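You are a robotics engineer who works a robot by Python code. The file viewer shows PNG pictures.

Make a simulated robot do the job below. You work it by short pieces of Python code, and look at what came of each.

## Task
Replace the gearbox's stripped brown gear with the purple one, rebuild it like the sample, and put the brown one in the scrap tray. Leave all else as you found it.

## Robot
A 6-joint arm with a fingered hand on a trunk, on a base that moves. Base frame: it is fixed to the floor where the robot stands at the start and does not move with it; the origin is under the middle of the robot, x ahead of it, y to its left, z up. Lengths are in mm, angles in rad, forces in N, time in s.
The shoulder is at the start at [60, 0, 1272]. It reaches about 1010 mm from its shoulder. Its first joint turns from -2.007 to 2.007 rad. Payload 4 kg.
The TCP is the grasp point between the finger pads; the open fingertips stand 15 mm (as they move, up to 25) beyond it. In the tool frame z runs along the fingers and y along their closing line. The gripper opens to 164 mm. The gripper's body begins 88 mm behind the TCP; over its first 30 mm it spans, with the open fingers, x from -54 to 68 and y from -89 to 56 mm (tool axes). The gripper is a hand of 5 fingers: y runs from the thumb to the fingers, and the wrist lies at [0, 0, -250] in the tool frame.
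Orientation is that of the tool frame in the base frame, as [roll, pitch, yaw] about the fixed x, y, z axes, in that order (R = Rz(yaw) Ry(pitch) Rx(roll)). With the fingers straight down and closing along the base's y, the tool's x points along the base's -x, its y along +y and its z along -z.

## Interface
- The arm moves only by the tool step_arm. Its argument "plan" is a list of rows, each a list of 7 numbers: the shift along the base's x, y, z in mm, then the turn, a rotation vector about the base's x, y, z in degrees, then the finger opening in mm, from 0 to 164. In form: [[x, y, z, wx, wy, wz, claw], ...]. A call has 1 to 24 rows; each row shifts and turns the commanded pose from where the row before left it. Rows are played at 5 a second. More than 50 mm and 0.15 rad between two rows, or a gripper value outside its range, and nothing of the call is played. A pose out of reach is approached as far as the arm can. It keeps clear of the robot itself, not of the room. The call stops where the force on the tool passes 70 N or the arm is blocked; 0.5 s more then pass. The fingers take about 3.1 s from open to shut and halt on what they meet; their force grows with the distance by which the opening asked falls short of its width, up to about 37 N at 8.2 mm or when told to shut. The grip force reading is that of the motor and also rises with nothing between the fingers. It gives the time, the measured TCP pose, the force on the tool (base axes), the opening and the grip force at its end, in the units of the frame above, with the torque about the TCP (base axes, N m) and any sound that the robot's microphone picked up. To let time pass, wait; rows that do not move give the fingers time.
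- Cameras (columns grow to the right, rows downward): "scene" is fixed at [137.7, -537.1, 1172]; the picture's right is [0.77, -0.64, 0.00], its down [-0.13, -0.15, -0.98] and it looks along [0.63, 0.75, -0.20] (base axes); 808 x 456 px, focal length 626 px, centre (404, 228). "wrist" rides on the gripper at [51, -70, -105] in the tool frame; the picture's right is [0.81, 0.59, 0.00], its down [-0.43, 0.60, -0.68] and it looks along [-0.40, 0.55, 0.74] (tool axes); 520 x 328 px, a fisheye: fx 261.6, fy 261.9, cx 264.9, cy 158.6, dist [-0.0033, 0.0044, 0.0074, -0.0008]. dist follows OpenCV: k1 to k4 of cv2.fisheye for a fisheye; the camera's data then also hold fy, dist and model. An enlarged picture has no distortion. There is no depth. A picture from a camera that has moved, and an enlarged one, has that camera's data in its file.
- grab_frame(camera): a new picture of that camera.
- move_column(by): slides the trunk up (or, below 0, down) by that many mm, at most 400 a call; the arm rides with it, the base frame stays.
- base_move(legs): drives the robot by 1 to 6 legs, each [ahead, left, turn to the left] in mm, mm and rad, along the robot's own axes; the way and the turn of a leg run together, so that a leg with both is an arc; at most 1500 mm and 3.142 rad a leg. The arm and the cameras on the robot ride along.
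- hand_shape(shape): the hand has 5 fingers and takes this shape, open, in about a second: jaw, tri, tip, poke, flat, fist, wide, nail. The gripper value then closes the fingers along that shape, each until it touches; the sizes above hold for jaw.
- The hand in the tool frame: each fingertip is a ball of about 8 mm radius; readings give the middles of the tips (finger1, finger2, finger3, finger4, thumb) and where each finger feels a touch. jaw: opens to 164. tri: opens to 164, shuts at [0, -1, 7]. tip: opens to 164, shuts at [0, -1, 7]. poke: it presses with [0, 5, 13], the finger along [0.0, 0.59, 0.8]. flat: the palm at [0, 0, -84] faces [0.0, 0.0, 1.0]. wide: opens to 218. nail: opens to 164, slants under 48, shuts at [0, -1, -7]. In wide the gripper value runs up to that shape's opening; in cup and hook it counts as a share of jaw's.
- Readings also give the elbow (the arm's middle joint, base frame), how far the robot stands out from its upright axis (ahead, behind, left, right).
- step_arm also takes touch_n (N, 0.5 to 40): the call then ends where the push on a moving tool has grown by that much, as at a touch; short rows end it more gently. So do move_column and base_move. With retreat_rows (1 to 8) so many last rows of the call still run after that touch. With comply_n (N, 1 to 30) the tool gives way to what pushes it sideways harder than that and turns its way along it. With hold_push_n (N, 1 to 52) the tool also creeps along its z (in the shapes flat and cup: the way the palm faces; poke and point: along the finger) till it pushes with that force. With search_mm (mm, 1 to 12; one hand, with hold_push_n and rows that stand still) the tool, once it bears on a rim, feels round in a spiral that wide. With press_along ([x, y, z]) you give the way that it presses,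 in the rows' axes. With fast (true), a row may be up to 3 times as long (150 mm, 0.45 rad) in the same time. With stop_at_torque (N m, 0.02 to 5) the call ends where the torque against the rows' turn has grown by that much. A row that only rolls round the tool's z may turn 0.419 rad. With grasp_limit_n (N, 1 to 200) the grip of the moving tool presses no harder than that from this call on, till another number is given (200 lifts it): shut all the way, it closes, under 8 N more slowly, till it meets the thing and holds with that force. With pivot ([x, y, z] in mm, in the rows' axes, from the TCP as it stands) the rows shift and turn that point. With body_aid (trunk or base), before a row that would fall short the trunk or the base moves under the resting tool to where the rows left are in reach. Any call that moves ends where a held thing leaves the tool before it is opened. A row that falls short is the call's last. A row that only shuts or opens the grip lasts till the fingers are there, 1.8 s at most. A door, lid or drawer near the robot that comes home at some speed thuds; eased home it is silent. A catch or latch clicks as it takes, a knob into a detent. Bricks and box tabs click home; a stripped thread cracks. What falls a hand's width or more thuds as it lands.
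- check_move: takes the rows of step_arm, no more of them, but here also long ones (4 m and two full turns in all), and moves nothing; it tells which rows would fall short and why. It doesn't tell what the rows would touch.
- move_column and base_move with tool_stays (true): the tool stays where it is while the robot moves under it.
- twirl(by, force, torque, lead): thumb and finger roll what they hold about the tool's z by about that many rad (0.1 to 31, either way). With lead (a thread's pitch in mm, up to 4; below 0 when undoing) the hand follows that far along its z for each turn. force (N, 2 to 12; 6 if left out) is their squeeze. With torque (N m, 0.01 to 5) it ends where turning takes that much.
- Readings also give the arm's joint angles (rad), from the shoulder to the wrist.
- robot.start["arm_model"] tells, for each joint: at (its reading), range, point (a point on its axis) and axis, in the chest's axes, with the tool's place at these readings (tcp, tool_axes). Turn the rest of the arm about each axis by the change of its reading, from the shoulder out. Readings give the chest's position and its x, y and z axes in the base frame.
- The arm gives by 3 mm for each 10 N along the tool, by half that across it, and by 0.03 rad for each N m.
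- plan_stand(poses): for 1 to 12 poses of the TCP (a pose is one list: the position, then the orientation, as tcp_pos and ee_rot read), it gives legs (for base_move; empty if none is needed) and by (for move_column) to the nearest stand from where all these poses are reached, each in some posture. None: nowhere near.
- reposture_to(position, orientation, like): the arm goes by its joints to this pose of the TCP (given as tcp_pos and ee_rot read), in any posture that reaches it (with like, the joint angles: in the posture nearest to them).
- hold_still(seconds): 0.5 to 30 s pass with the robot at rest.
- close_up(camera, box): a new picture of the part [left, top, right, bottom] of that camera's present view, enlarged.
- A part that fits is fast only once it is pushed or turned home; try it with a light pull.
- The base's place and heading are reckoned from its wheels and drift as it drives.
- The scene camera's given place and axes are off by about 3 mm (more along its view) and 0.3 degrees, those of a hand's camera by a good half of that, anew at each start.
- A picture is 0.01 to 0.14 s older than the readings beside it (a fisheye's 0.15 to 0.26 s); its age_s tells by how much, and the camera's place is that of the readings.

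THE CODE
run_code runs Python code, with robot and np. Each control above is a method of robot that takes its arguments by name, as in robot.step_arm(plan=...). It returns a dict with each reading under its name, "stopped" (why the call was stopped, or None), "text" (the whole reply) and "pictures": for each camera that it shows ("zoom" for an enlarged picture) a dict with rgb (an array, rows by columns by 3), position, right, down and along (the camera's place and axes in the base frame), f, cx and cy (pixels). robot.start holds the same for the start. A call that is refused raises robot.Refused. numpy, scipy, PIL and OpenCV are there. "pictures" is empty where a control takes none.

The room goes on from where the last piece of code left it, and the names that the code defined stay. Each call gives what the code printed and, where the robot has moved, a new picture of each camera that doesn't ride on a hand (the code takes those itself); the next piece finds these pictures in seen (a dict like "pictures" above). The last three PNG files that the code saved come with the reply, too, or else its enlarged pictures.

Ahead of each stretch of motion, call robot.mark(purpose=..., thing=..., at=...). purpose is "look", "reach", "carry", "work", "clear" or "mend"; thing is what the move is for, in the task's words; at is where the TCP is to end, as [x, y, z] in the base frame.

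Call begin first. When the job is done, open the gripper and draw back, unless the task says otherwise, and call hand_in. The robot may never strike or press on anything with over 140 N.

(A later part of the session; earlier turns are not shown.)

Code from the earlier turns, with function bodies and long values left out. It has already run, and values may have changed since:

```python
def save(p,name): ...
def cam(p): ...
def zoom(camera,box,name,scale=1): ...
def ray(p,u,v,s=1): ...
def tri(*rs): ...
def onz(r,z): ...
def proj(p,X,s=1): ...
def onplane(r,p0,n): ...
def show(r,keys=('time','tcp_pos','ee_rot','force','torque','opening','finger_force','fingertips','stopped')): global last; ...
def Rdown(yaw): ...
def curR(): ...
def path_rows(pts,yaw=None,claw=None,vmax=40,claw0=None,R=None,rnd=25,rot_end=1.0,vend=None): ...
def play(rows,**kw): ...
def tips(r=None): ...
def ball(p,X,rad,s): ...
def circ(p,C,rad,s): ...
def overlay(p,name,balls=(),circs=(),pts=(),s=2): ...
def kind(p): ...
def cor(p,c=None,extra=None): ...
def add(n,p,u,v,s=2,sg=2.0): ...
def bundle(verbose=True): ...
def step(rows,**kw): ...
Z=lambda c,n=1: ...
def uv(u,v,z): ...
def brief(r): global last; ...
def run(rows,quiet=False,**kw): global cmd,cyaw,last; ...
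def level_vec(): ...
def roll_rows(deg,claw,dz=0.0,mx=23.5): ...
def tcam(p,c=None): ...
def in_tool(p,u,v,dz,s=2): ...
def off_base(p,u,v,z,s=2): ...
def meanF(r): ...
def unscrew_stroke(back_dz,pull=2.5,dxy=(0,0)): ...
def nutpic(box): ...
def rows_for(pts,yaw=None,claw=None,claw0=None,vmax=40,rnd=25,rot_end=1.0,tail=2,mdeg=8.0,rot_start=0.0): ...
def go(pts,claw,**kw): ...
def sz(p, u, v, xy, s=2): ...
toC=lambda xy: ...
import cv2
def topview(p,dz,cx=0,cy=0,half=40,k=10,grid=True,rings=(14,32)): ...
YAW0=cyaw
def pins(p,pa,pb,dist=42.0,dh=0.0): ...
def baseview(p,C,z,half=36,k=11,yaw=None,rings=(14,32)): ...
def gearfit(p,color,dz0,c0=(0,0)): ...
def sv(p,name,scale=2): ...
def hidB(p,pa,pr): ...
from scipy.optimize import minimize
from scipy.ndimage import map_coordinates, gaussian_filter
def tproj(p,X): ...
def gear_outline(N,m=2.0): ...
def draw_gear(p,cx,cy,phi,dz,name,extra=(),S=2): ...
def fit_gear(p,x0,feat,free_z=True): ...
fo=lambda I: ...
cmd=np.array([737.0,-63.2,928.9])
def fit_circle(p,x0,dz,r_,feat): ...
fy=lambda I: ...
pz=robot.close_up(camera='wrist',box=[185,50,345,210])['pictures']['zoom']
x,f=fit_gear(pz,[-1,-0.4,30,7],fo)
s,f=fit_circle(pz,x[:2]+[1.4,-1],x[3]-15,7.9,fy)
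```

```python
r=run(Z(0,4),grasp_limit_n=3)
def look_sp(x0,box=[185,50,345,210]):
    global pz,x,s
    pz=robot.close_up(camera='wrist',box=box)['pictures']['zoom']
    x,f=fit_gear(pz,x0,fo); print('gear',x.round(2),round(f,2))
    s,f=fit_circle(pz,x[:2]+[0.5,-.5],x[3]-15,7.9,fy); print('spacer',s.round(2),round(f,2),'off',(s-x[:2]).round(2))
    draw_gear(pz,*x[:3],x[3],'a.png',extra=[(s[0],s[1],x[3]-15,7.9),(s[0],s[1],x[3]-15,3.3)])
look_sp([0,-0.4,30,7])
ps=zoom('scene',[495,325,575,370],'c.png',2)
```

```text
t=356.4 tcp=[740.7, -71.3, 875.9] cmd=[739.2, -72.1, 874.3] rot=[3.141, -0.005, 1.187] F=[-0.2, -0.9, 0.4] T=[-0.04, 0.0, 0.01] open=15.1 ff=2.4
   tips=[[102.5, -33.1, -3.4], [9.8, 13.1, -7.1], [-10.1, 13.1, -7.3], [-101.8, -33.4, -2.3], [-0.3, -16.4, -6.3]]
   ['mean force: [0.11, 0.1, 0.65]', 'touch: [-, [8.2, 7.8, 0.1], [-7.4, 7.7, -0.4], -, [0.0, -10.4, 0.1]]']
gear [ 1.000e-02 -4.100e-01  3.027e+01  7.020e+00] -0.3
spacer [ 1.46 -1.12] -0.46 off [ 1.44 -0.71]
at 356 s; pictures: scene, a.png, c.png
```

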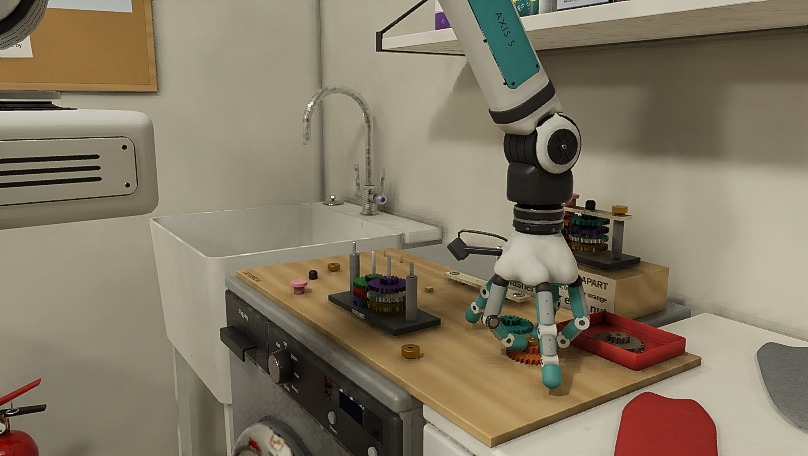

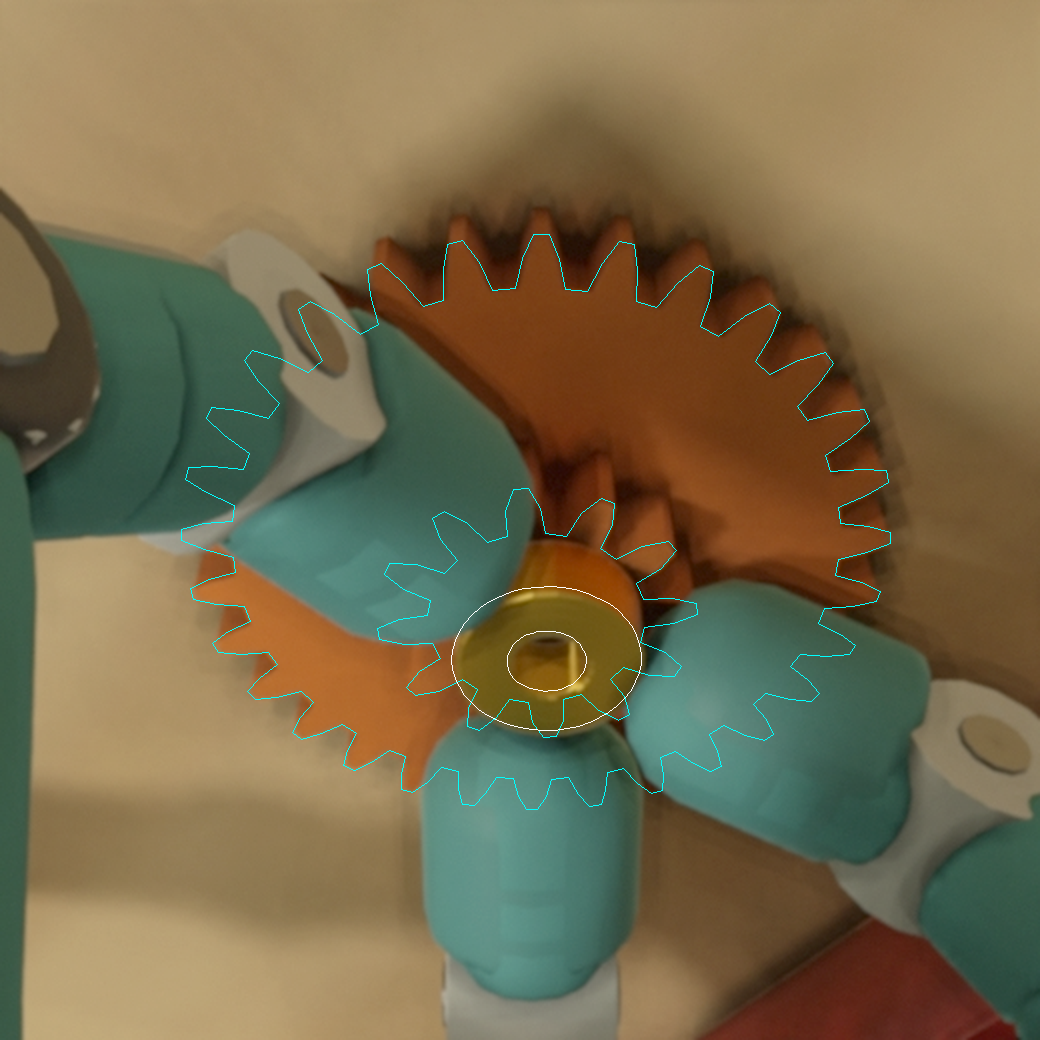

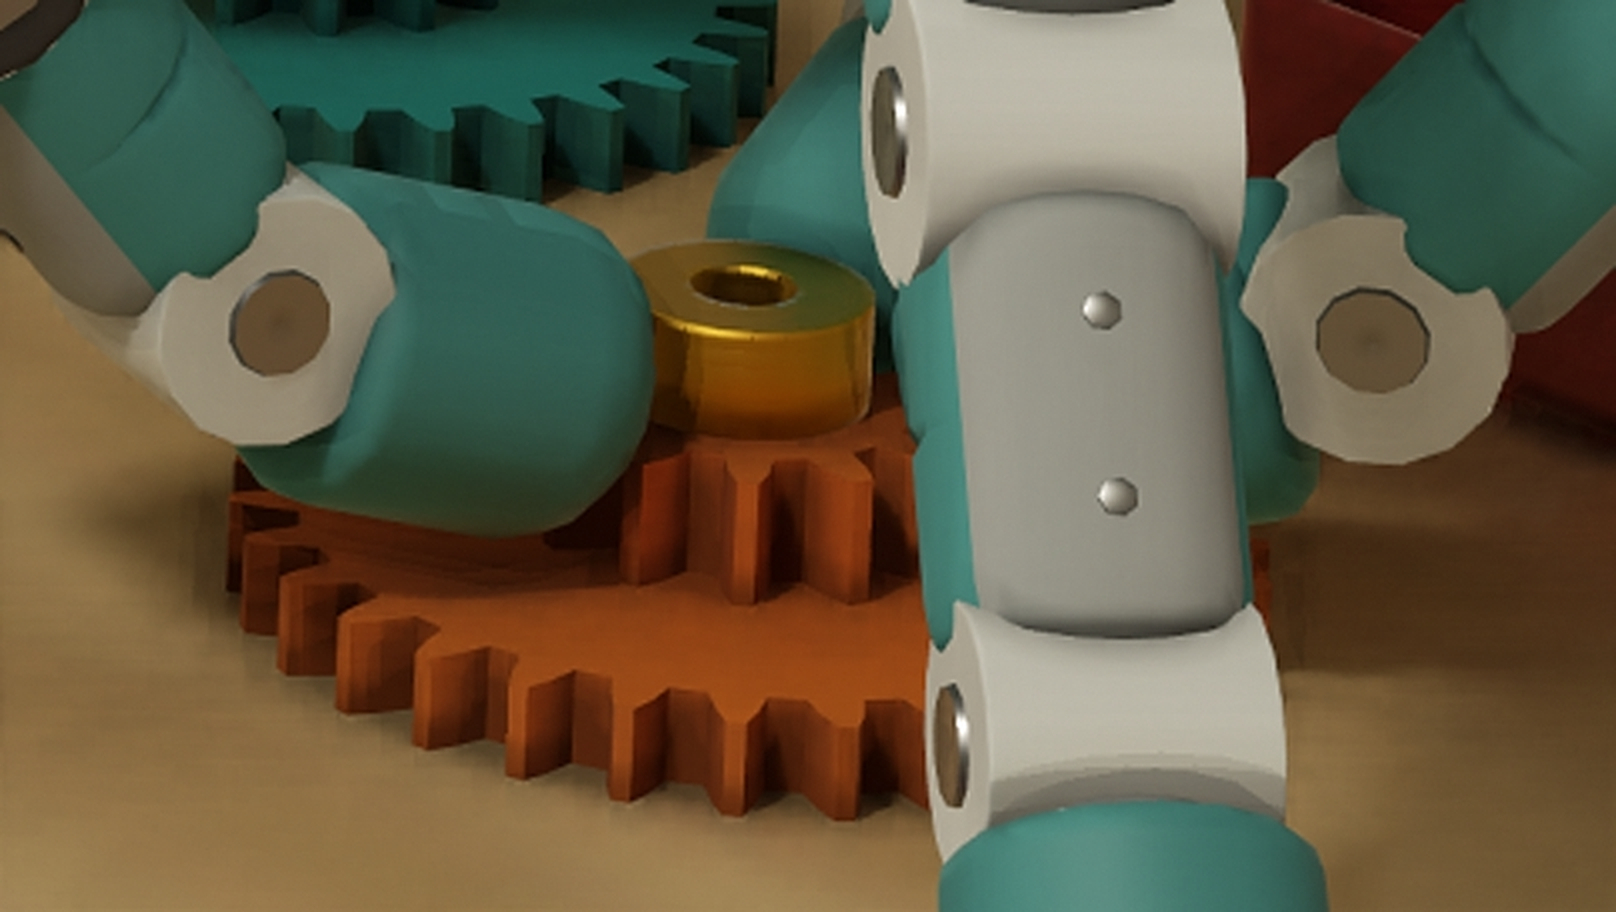

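```python
r=run([[0,0,0.6,0,0,0,0]]*2+Z(0,3))
look_sp([0,-0.4,30,8])
ps=zoom('scene',[495,325,575,370],'c.png',2)
```

```text
t=357.5 tcp=[739.4, -71.6, 876.0] cmd=[739.2, -72.1, 875.5] rot=[3.141, -0.005, 1.187] F=[-0.3, 0.0, -0.1] T=[0.03, 0.03, 0.01] open=15.1 ff=3.0
   tips=[[102.5, -33.1, -3.4], [9.8, 13.1, -7.1], [-10.1, 13.1, -7.3], [-101.8, -33.4, -2.3], [-0.3, -16.4, -6.3]]
   ['mean force: [0.06, 0.09, -0.19]', 'touch: [-, [7.8, 7.3, 0.0], [-8.0, 8.3, 0.7], -, [-0.4, -10.8, 0.2]]']
gear [ 0.05 -0.49 30.23  6.92] -0.28
spacer [ 1.51 -1.21] -0.45 off [ 1.47 -0.73]
at 358 s; pictures: scene, a.png, c.png
```

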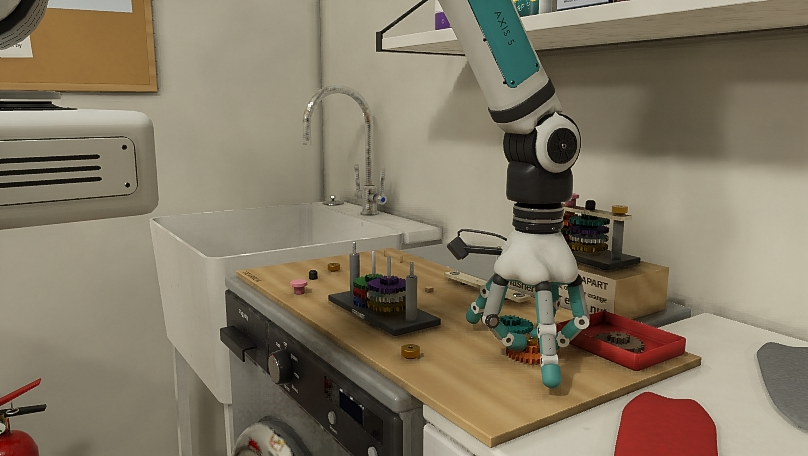

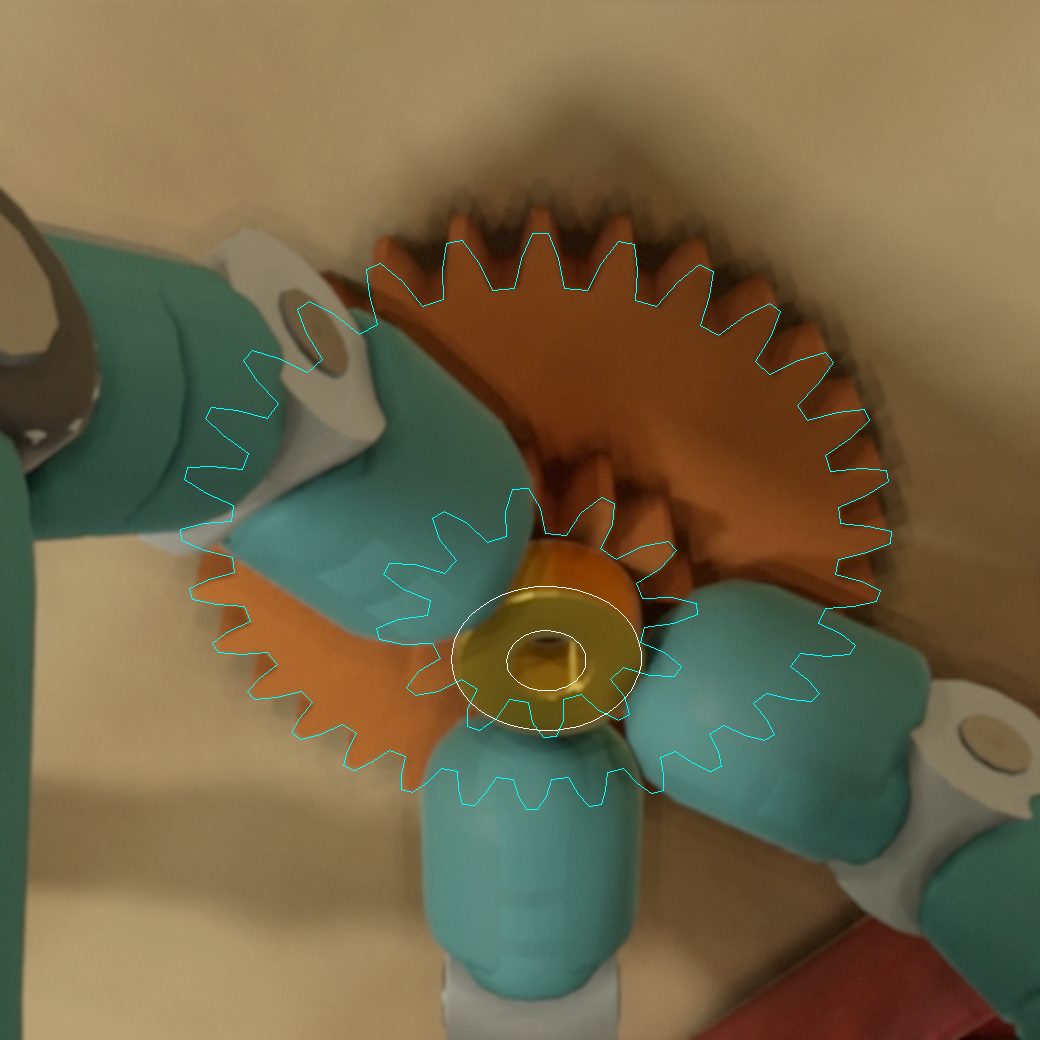

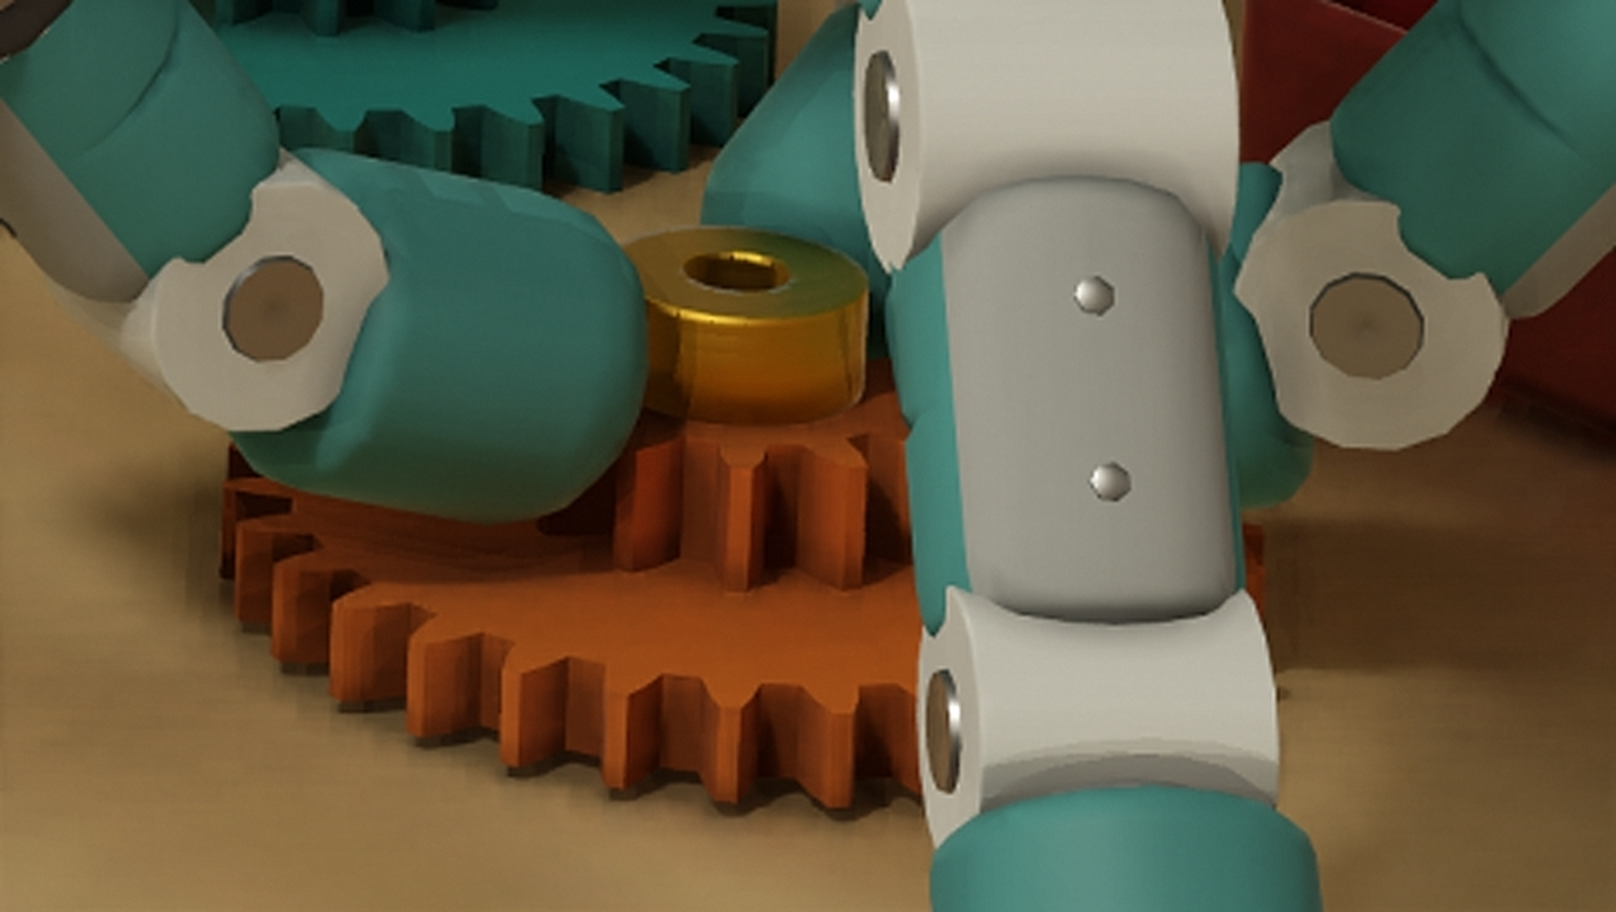

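```python
p0=robot.close_up(camera='scene',box=[495,325,575,370])['pictures']['zoom']
r=robot.hold_still(seconds=3); brief(r)
look_sp([0,-0.4,30,7])
p1=zoom('scene',[495,325,575,370],'c.png',2)
def shift(p0,p1,box):
    a=cv2.cvtColor(p0['rgb'],cv2.COLOR_RGB2GRAY).astype('f4')[box[1]:box[3],box[0]:box[2]]; b=cv2.cvtColor(p1['rgb'],cv2.COLOR_RGB2GRAY).astype('f4')[box[1]:box[3],box[0]:box[2]]
    M=np.eye(2,3,dtype='f4'); cc,M=cv2.findTransformECC(a,b,M,cv2.MOTION_TRANSLATION); return M[:,2].round(2),round(cc,3)
print('gear',shift(p0,p1,[170,300,450,395]),'thumb',shift(p0,p1,[60,90,300,240]),'px/mm 8.15')
```

```text
t=360.5 tcp=[739.4, -71.6, 876.0] cmd=[739.2, -72.1, 875.5] rot=[3.141, -0.005, 1.187] F=[0.1, 0.1, 0.1] T=[-0.02, -0.01, -0.01] open=15.1 ff=2.9
   tips=[[102.5, -33.1, -3.4], [9.8, 13.1, -7.1], [-10.1, 13.1, -7.3], [-101.8, -33.4, -2.3], [-0.3, -16.4, -6.3]]
   ['mean force: [-0.06, 0.16, -0.25]', 'touch: [-, [7.7, 8.7, -0.4], [-8.5, 8.1, -0.1], -, [-0.4, -11.3, 0.7]]']
gear [ 0.04 -0.5  30.25  6.93] -0.3
spacer [ 1.51 -1.22] -0.48 off [ 1.46 -0.72]
gear (array([-0.03,  0.06], dtype=float32), 0.999) thumb (array([-0.02,  0.12], dtype=float32), 1.0) px/mm 8.15
at 361 s; pictures: scene, a.png, c.png
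```

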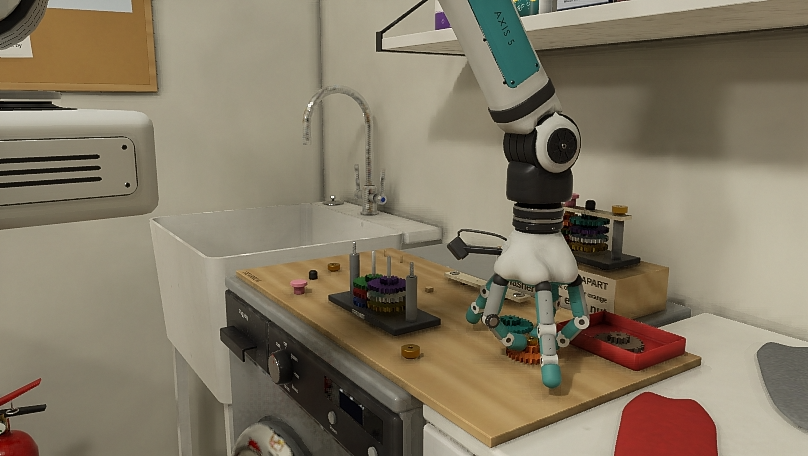

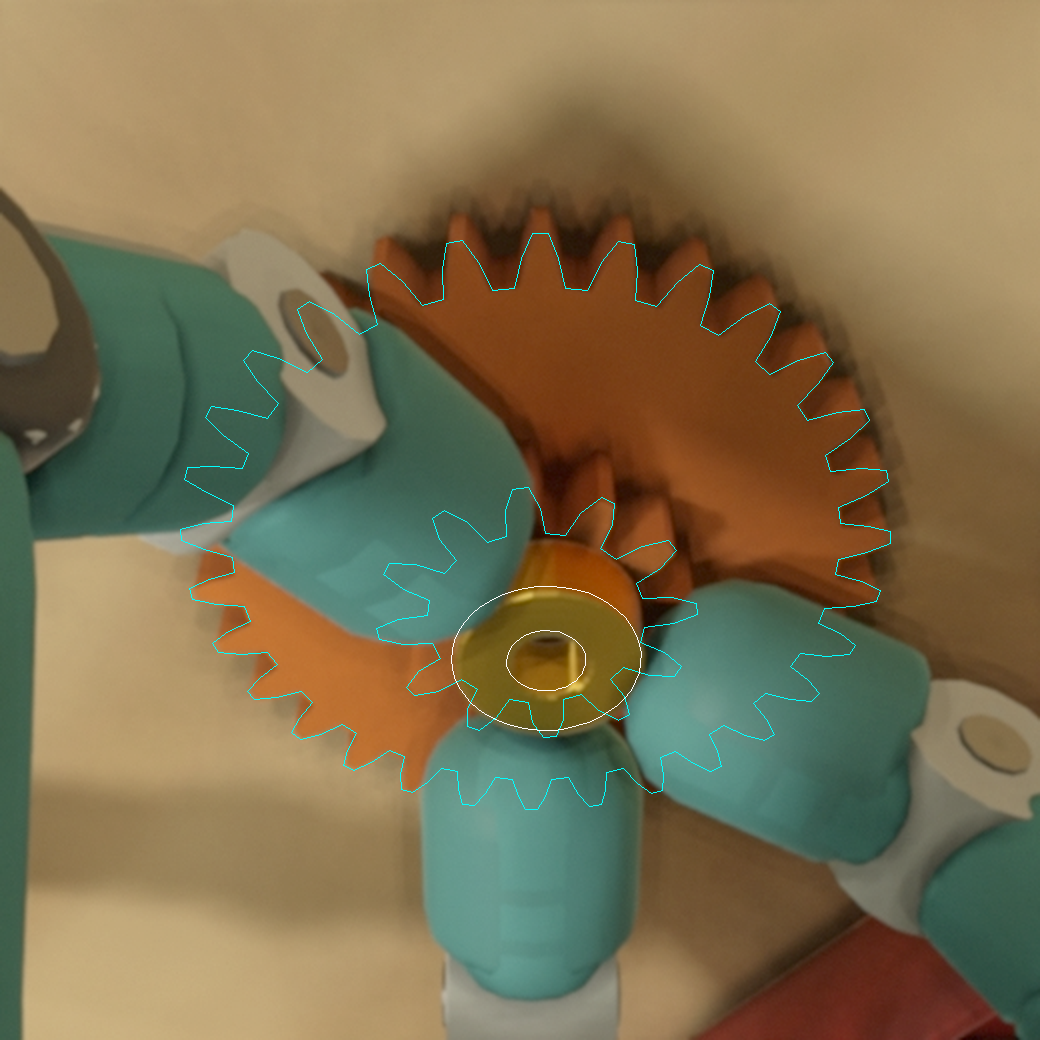

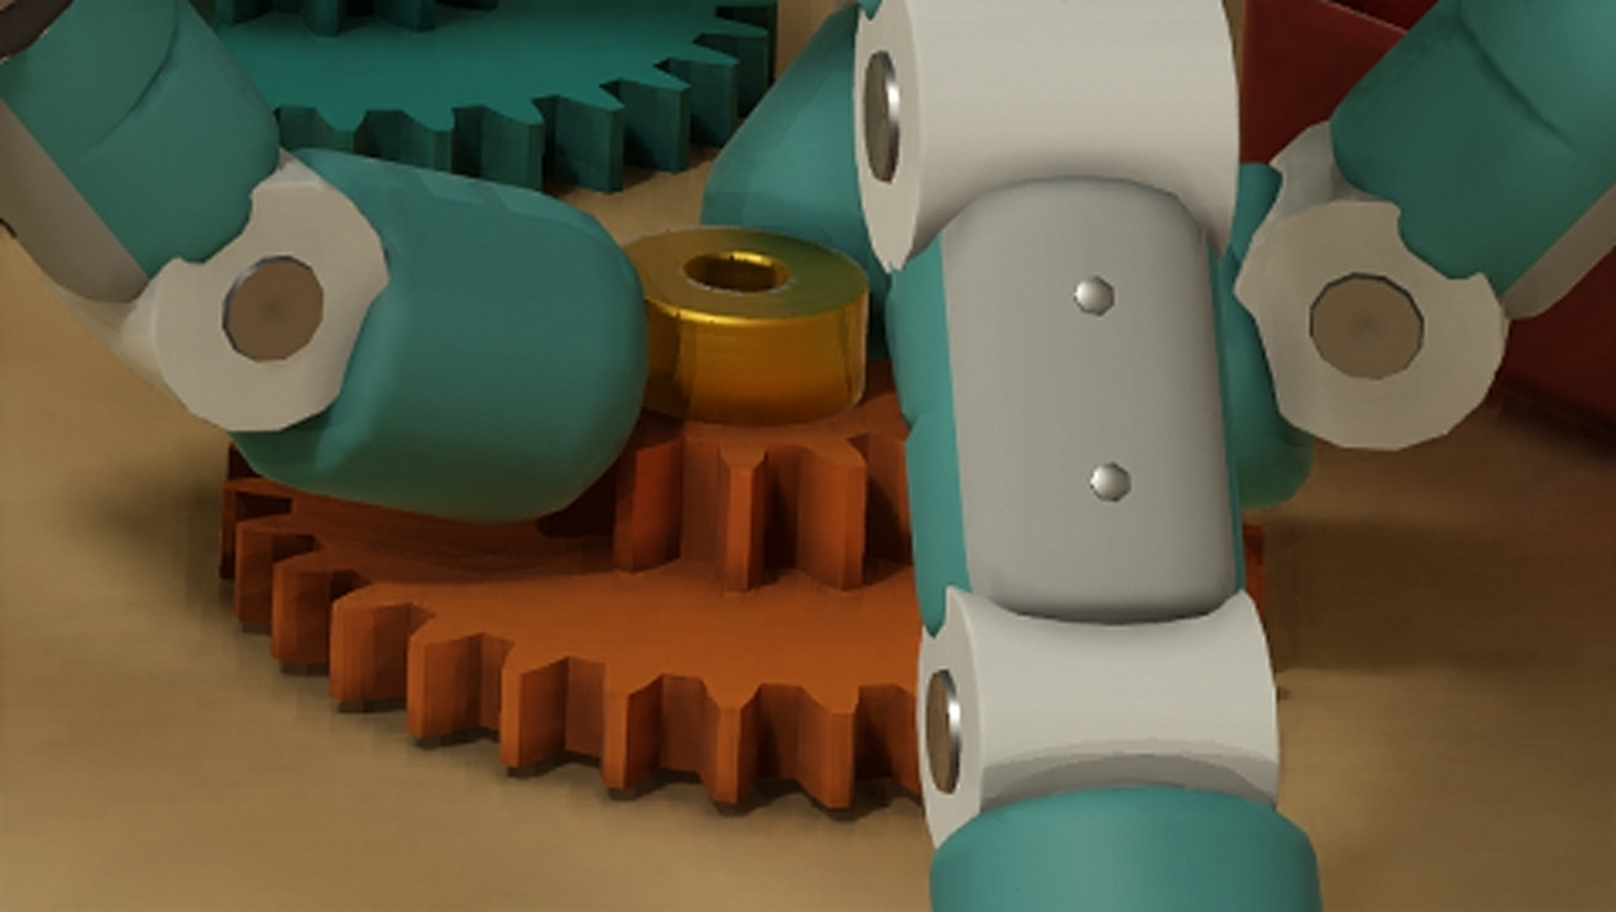

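```python
robot.mark(purpose='carry',thing='orange gear with brass spacer',at=[693.6,194.5,928.0])
r=go([cmd+[-2,8,16]],claw=0,yaw=YAW0,vmax=4,mdeg=4,tail=2)
look_sp([0,-0.4,30,7])
```

```text
t=362.6 tcp=[738.0, -63.5, 892.4] cmd=[737.2, -64.1, 891.5] rot=[-3.136, -0.001, 1.474] F=[0.2, 0.6, -0.9] T=[0.0, 0.01, -0.03] open=14.7 ff=3.1
   tips=[[102.3, -33.5, -2.0], [10.1, 12.7, -6.1], [-10.1, 13.1, -7.3], [-104.9, -34.2, -4.3], [-0.3, -16.4, -6.3]]
   ['mean force: [-0.26, 0.1, -0.1]', 'touch: [-, [8.0, 7.1, 0.8], [-8.9, 8.5, 0.8], -, [-0.5, -11.6, 0.9]]']
gear [ 0.08 -0.61 29.31  6.62] -0.29
spacer [ 1.83 -1.22] -0.37 off [ 1.75 -0.61]
at 363 s; pictures: scene, a.png
```

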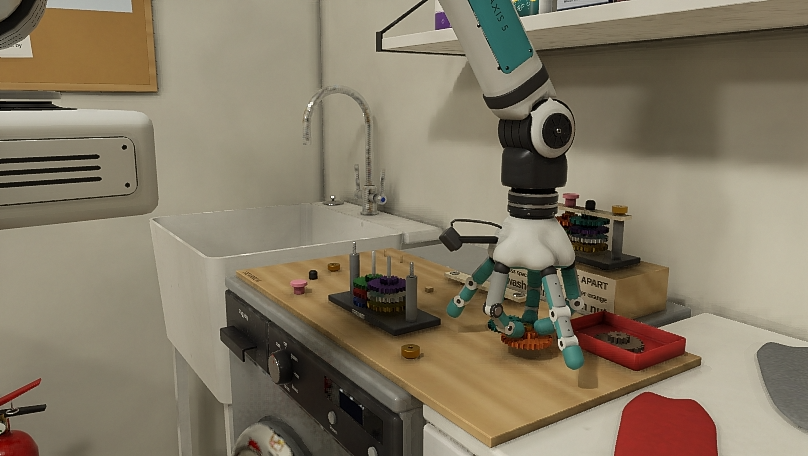

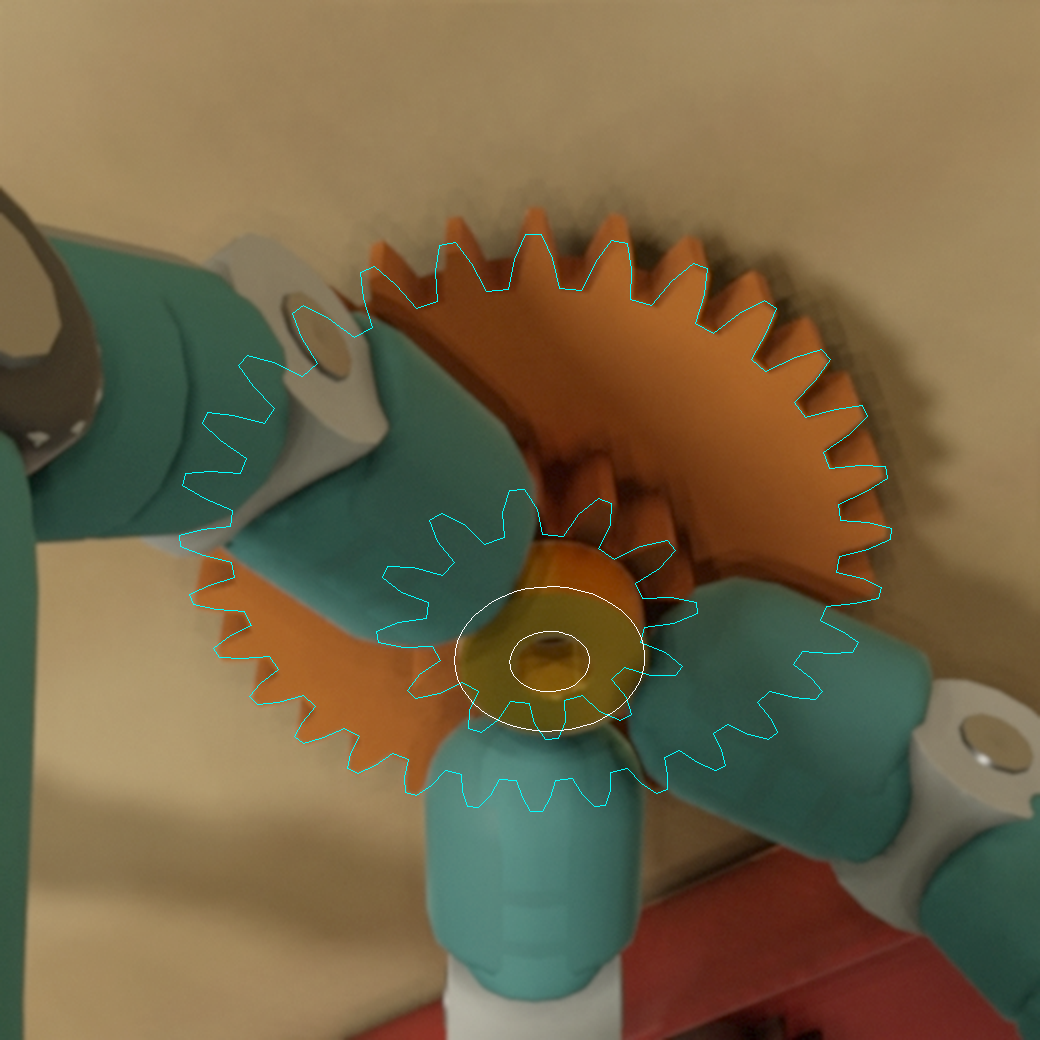

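```python
p1=zoom('scene',[490,315,570,360],'c.png',2)
pq=robot.close_up(camera='wrist',box=[235,115,305,185])['pictures']['zoom']
im=topview(pq,x[3]-14.5,cx=x[0],cy=x[1],half=16,k=30,rings=(3.25,8)); im.save('a.png')
im=topview(pq,x[3]-8,cx=x[0],cy=x[1],half=16,k=30,rings=(8,14)); im.save('b.png')
```

```text
at 363 s; pictures: c.png, a.png, b.png
```

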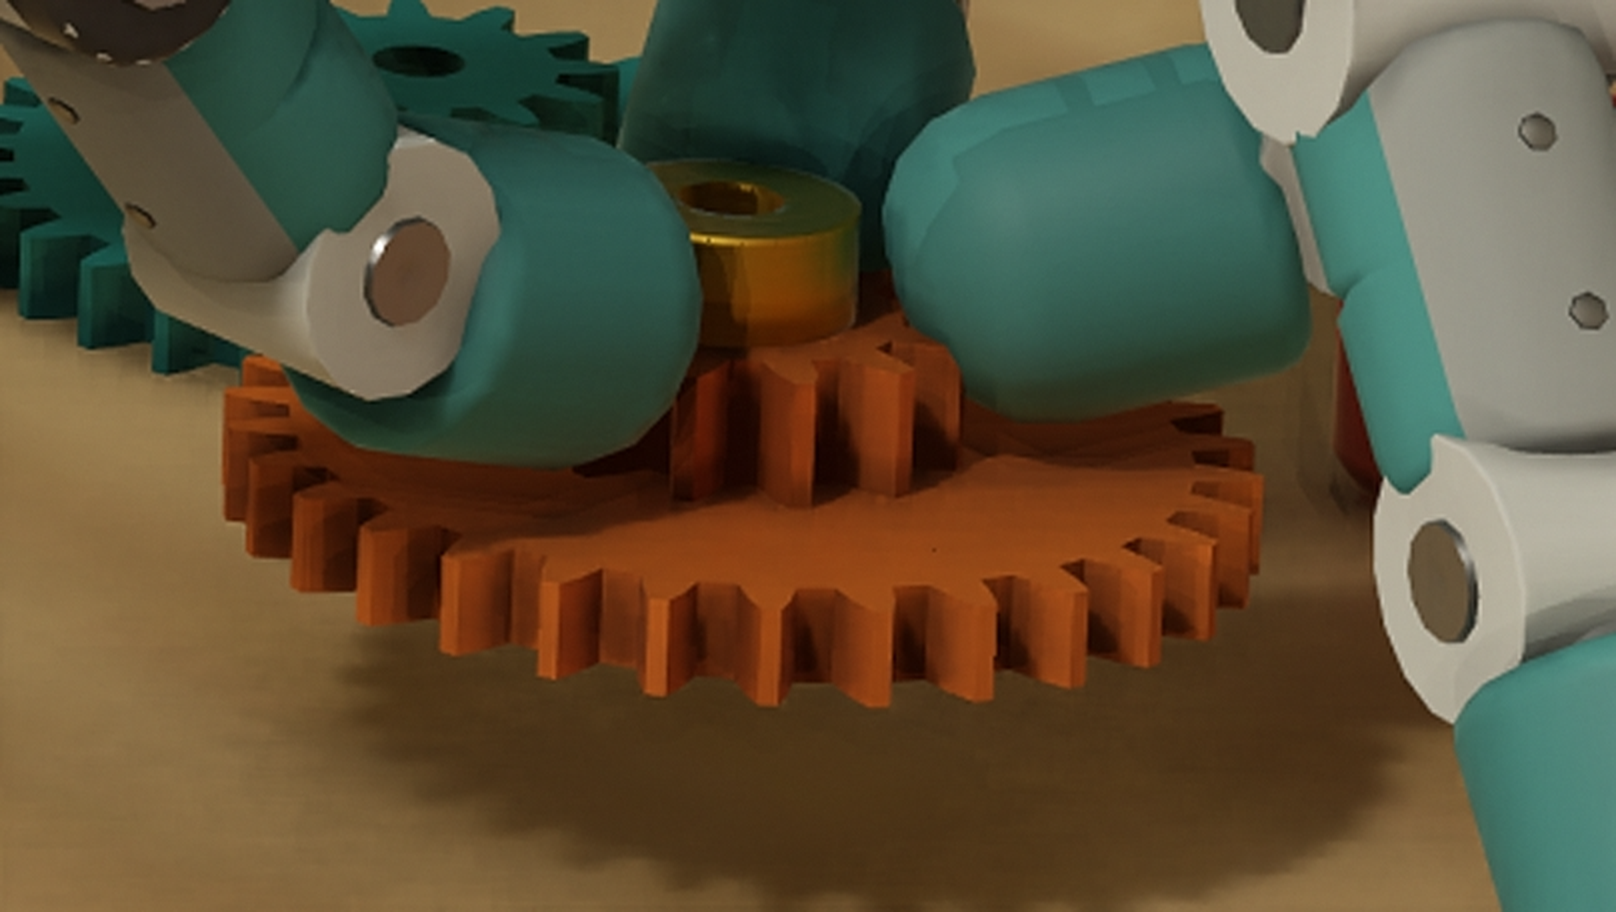

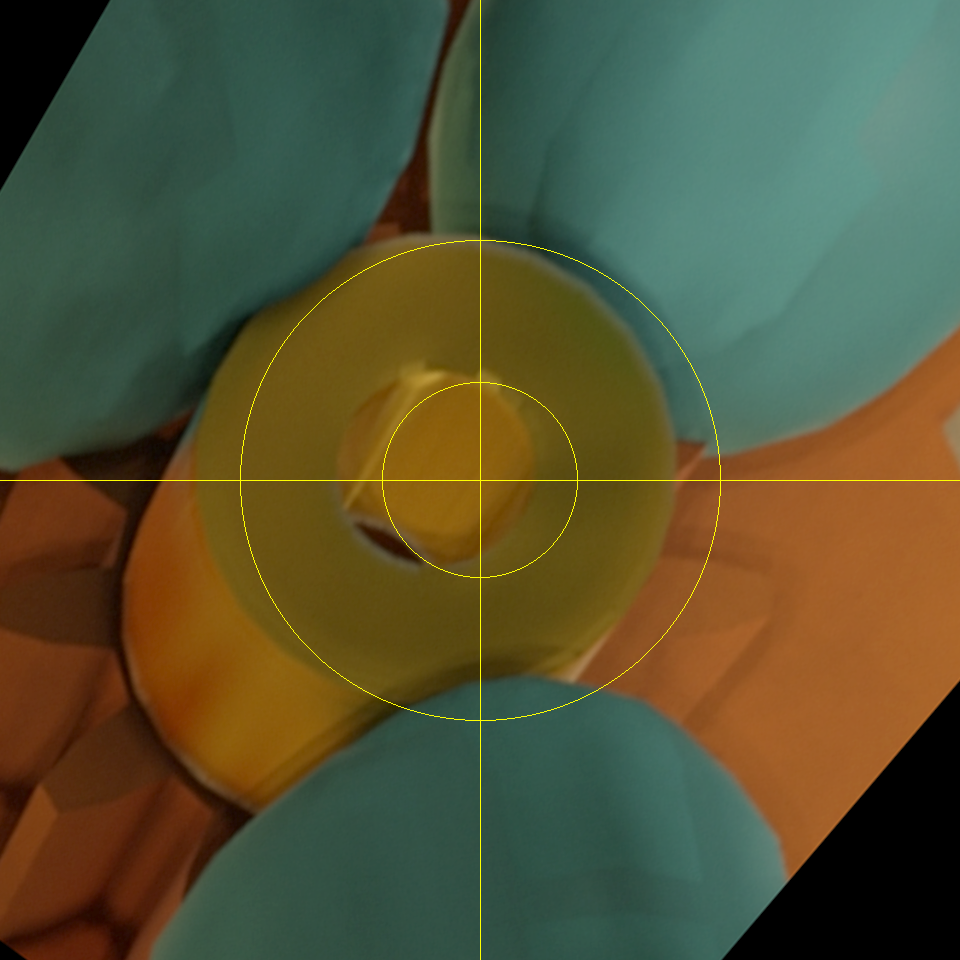

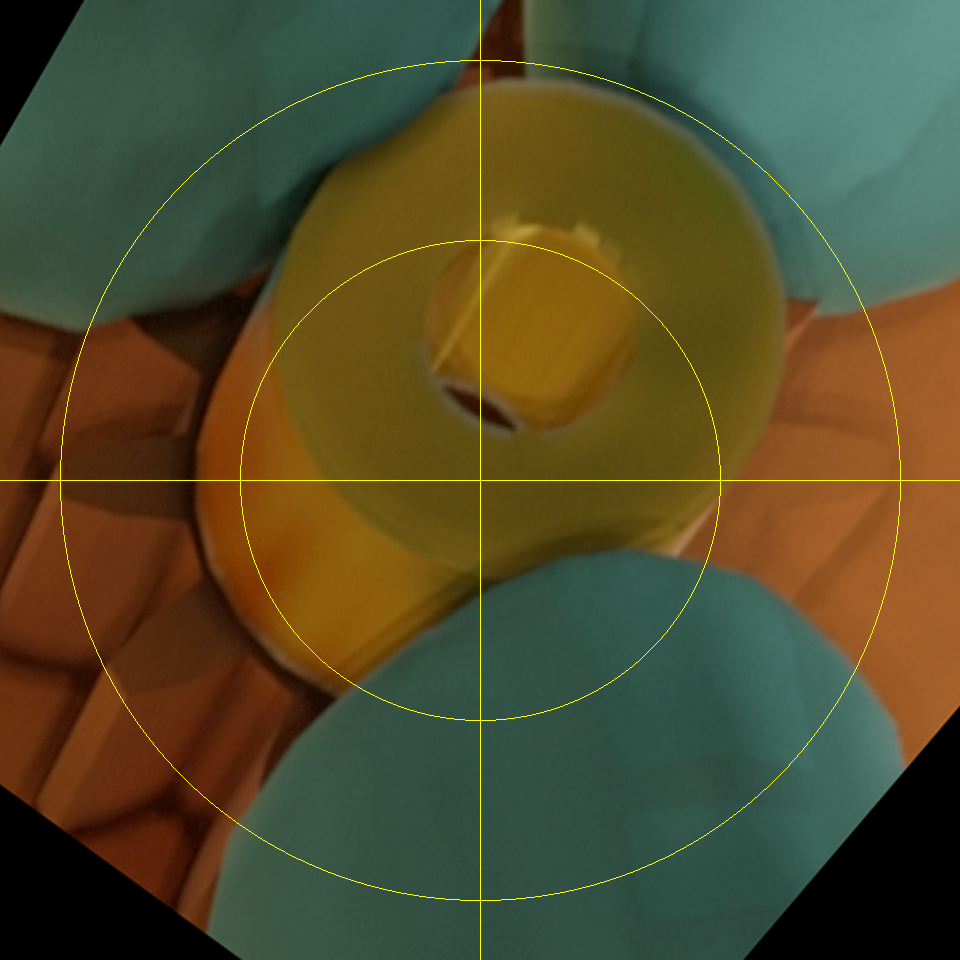

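```python
robot.mark(purpose='mend',thing='brass spacer on the orange gear',at=[737.2,-64.1,879.3])
r=go([[737.2,-64.1,874.4]],claw=0,vmax=5,tail=1)
r=run([[0,0,0,0,0,0,22],[0,0,2.5,0,0,0,22],[0,0,2.4,0,0,0,22]]+Z(22,2))
look_sp([0,-0.4,29.3,12])
ps=zoom('scene',[490,320,570,365],'c.png',2)
```

```text
t=363.9 tcp=[737.6, -63.3, 874.6] cmd=[737.2, -64.1, 874.4] rot=[-3.137, -0.001, 1.474] F=[-0.2, 0.4, 0.1] T=[-0.02, 0.01, -0.02] open=14.7 ff=2.8
   tips=[[102.3, -33.5, -2.0], [10.1, 12.7, -6.1], [-10.1, 13.1, -7.3], [-104.9, -34.2, -4.3], [-0.3, -16.4, -6.3]]
   ['touch: [-, [7.7, 8.2, 0.3], [-8.1, 8.1, -0.1], -, [-0.4, -11.4, 0.1]]']
t=365.6 tcp=[737.7, -63.5, 880.3] cmd=[737.2, -64.1, 879.3] rot=[-3.137, -0.001, 1.474] F=[0.2, -0.8, -0.2] T=[0.03, 0.01, 0.01] open=21.9 ff=0.0
   tips=[[111.1, -36.0, -8.7], [10.9, 16.4, -6.3], [-10.8, 14.8, -8.8], [-110.2, -35.9, -8.2], [-0.2, -18.8, -6.9]]
   ['mean force: [0.14, -0.43, 0.3]']
gear [ 0.46 -0.36 29.61 12.57] -0.38
spacer [ 1.79 -0.53] -0.88 off [ 1.33 -0.17]
at 366 s; pictures: scene, a.png, c.png
```

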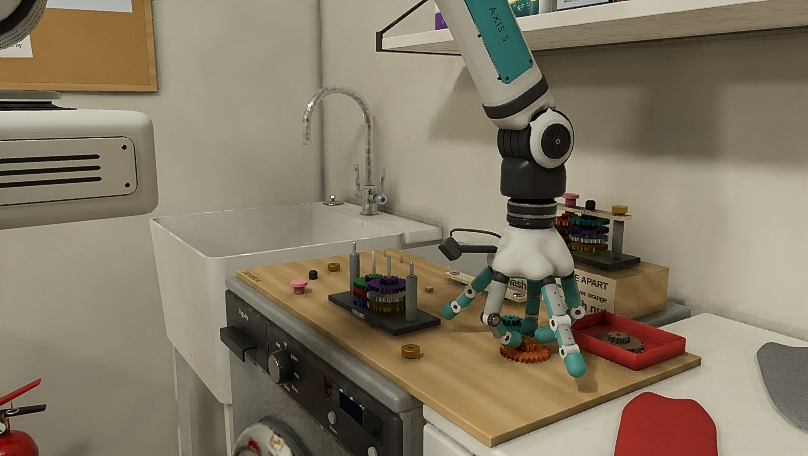

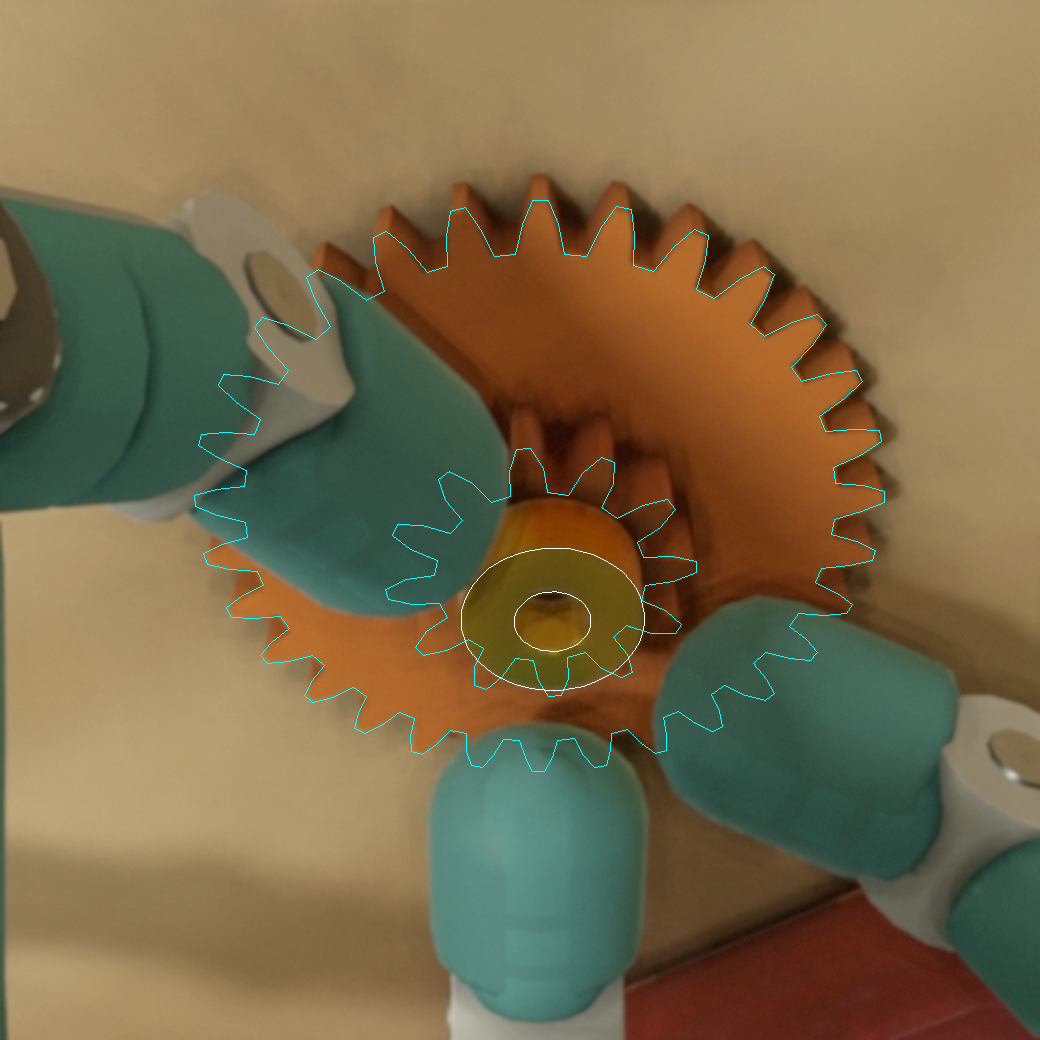

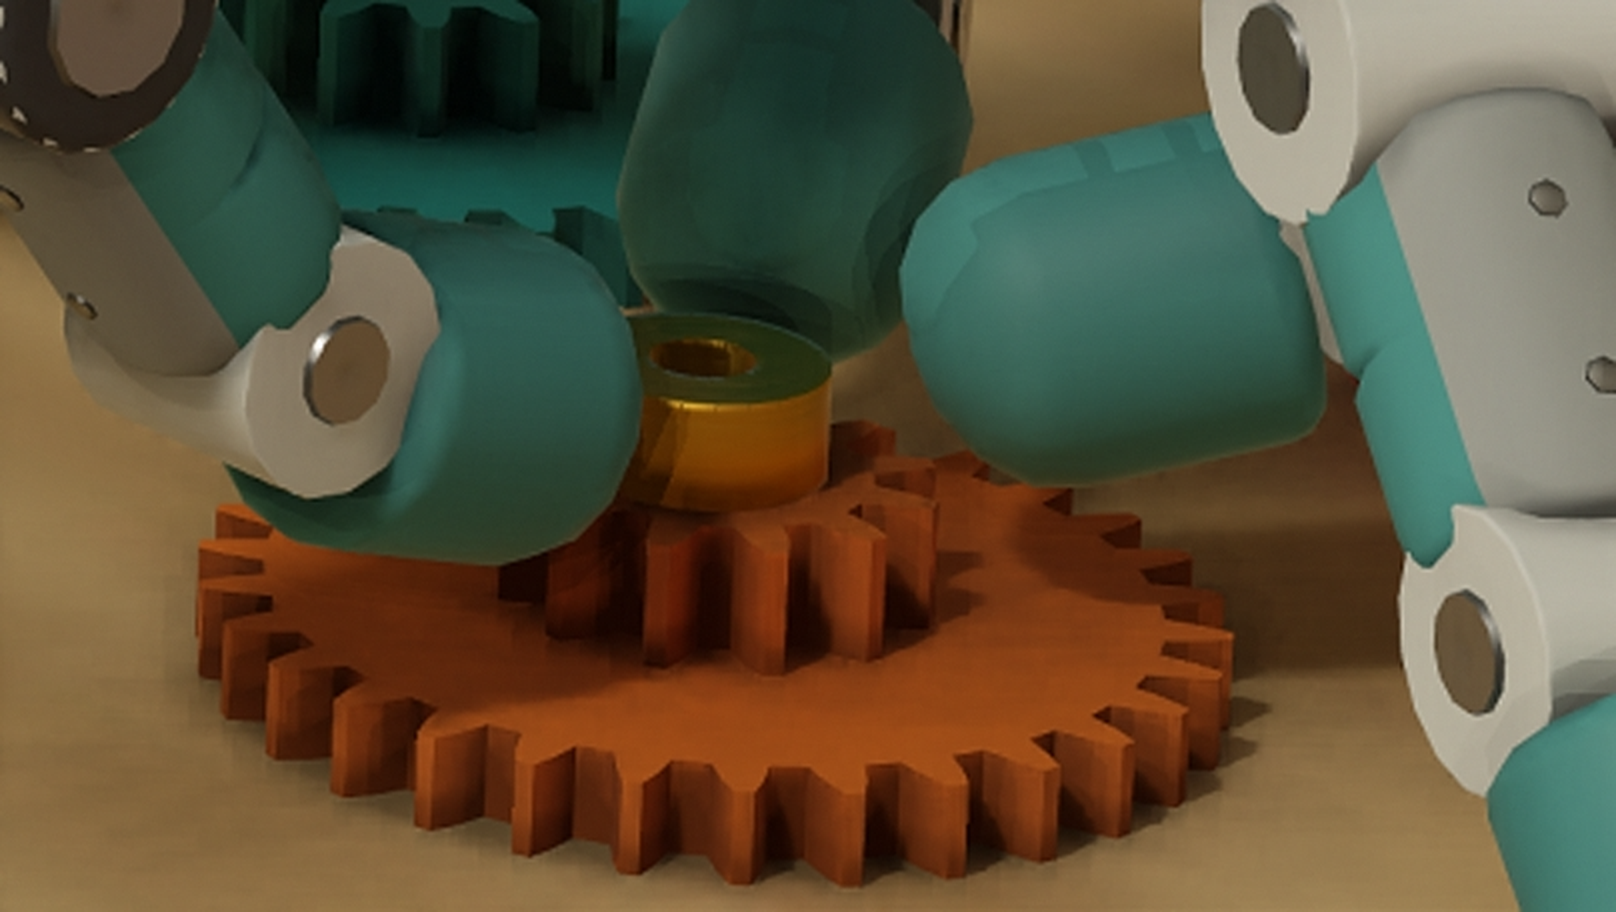

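```python
r=run(Z(0,4),grasp_limit_n=3)
look_sp([0.3,-0.4,29.6,12.5])
ps=zoom('scene',[490,320,570,365],'c.png',2)
```

```text
t=367.1 tcp=[737.2, -63.0, 882.0] cmd=[737.2, -64.1, 879.3] rot=[-3.137, -0.001, 1.474] F=[0.7, 0.9, 2.0] T=[0.0, 0.04, 0.0] open=10.1 ff=2.7
   tips=[[106.8, -35.4, -5.8], [8.3, 11.1, -6.6], [-6.9, 10.2, -8.1], [-105.2, -34.1, -4.6], [0.7, -14.1, -7.4]]
   ['mean force: [0.1, 0.08, 1.5]', 'touch: [-, [7.3, 5.1, -1.0], [-1.9, 7.5, -1.7], -, [1.0, -8.3, -1.3]]']
gear [ 0.38 -0.38 29.45 13.21] -0.37
spacer [ 1.62 -2.12] -0.23 off [ 1.25 -1.75]
at 367 s; pictures: scene, a.png, c.png
```

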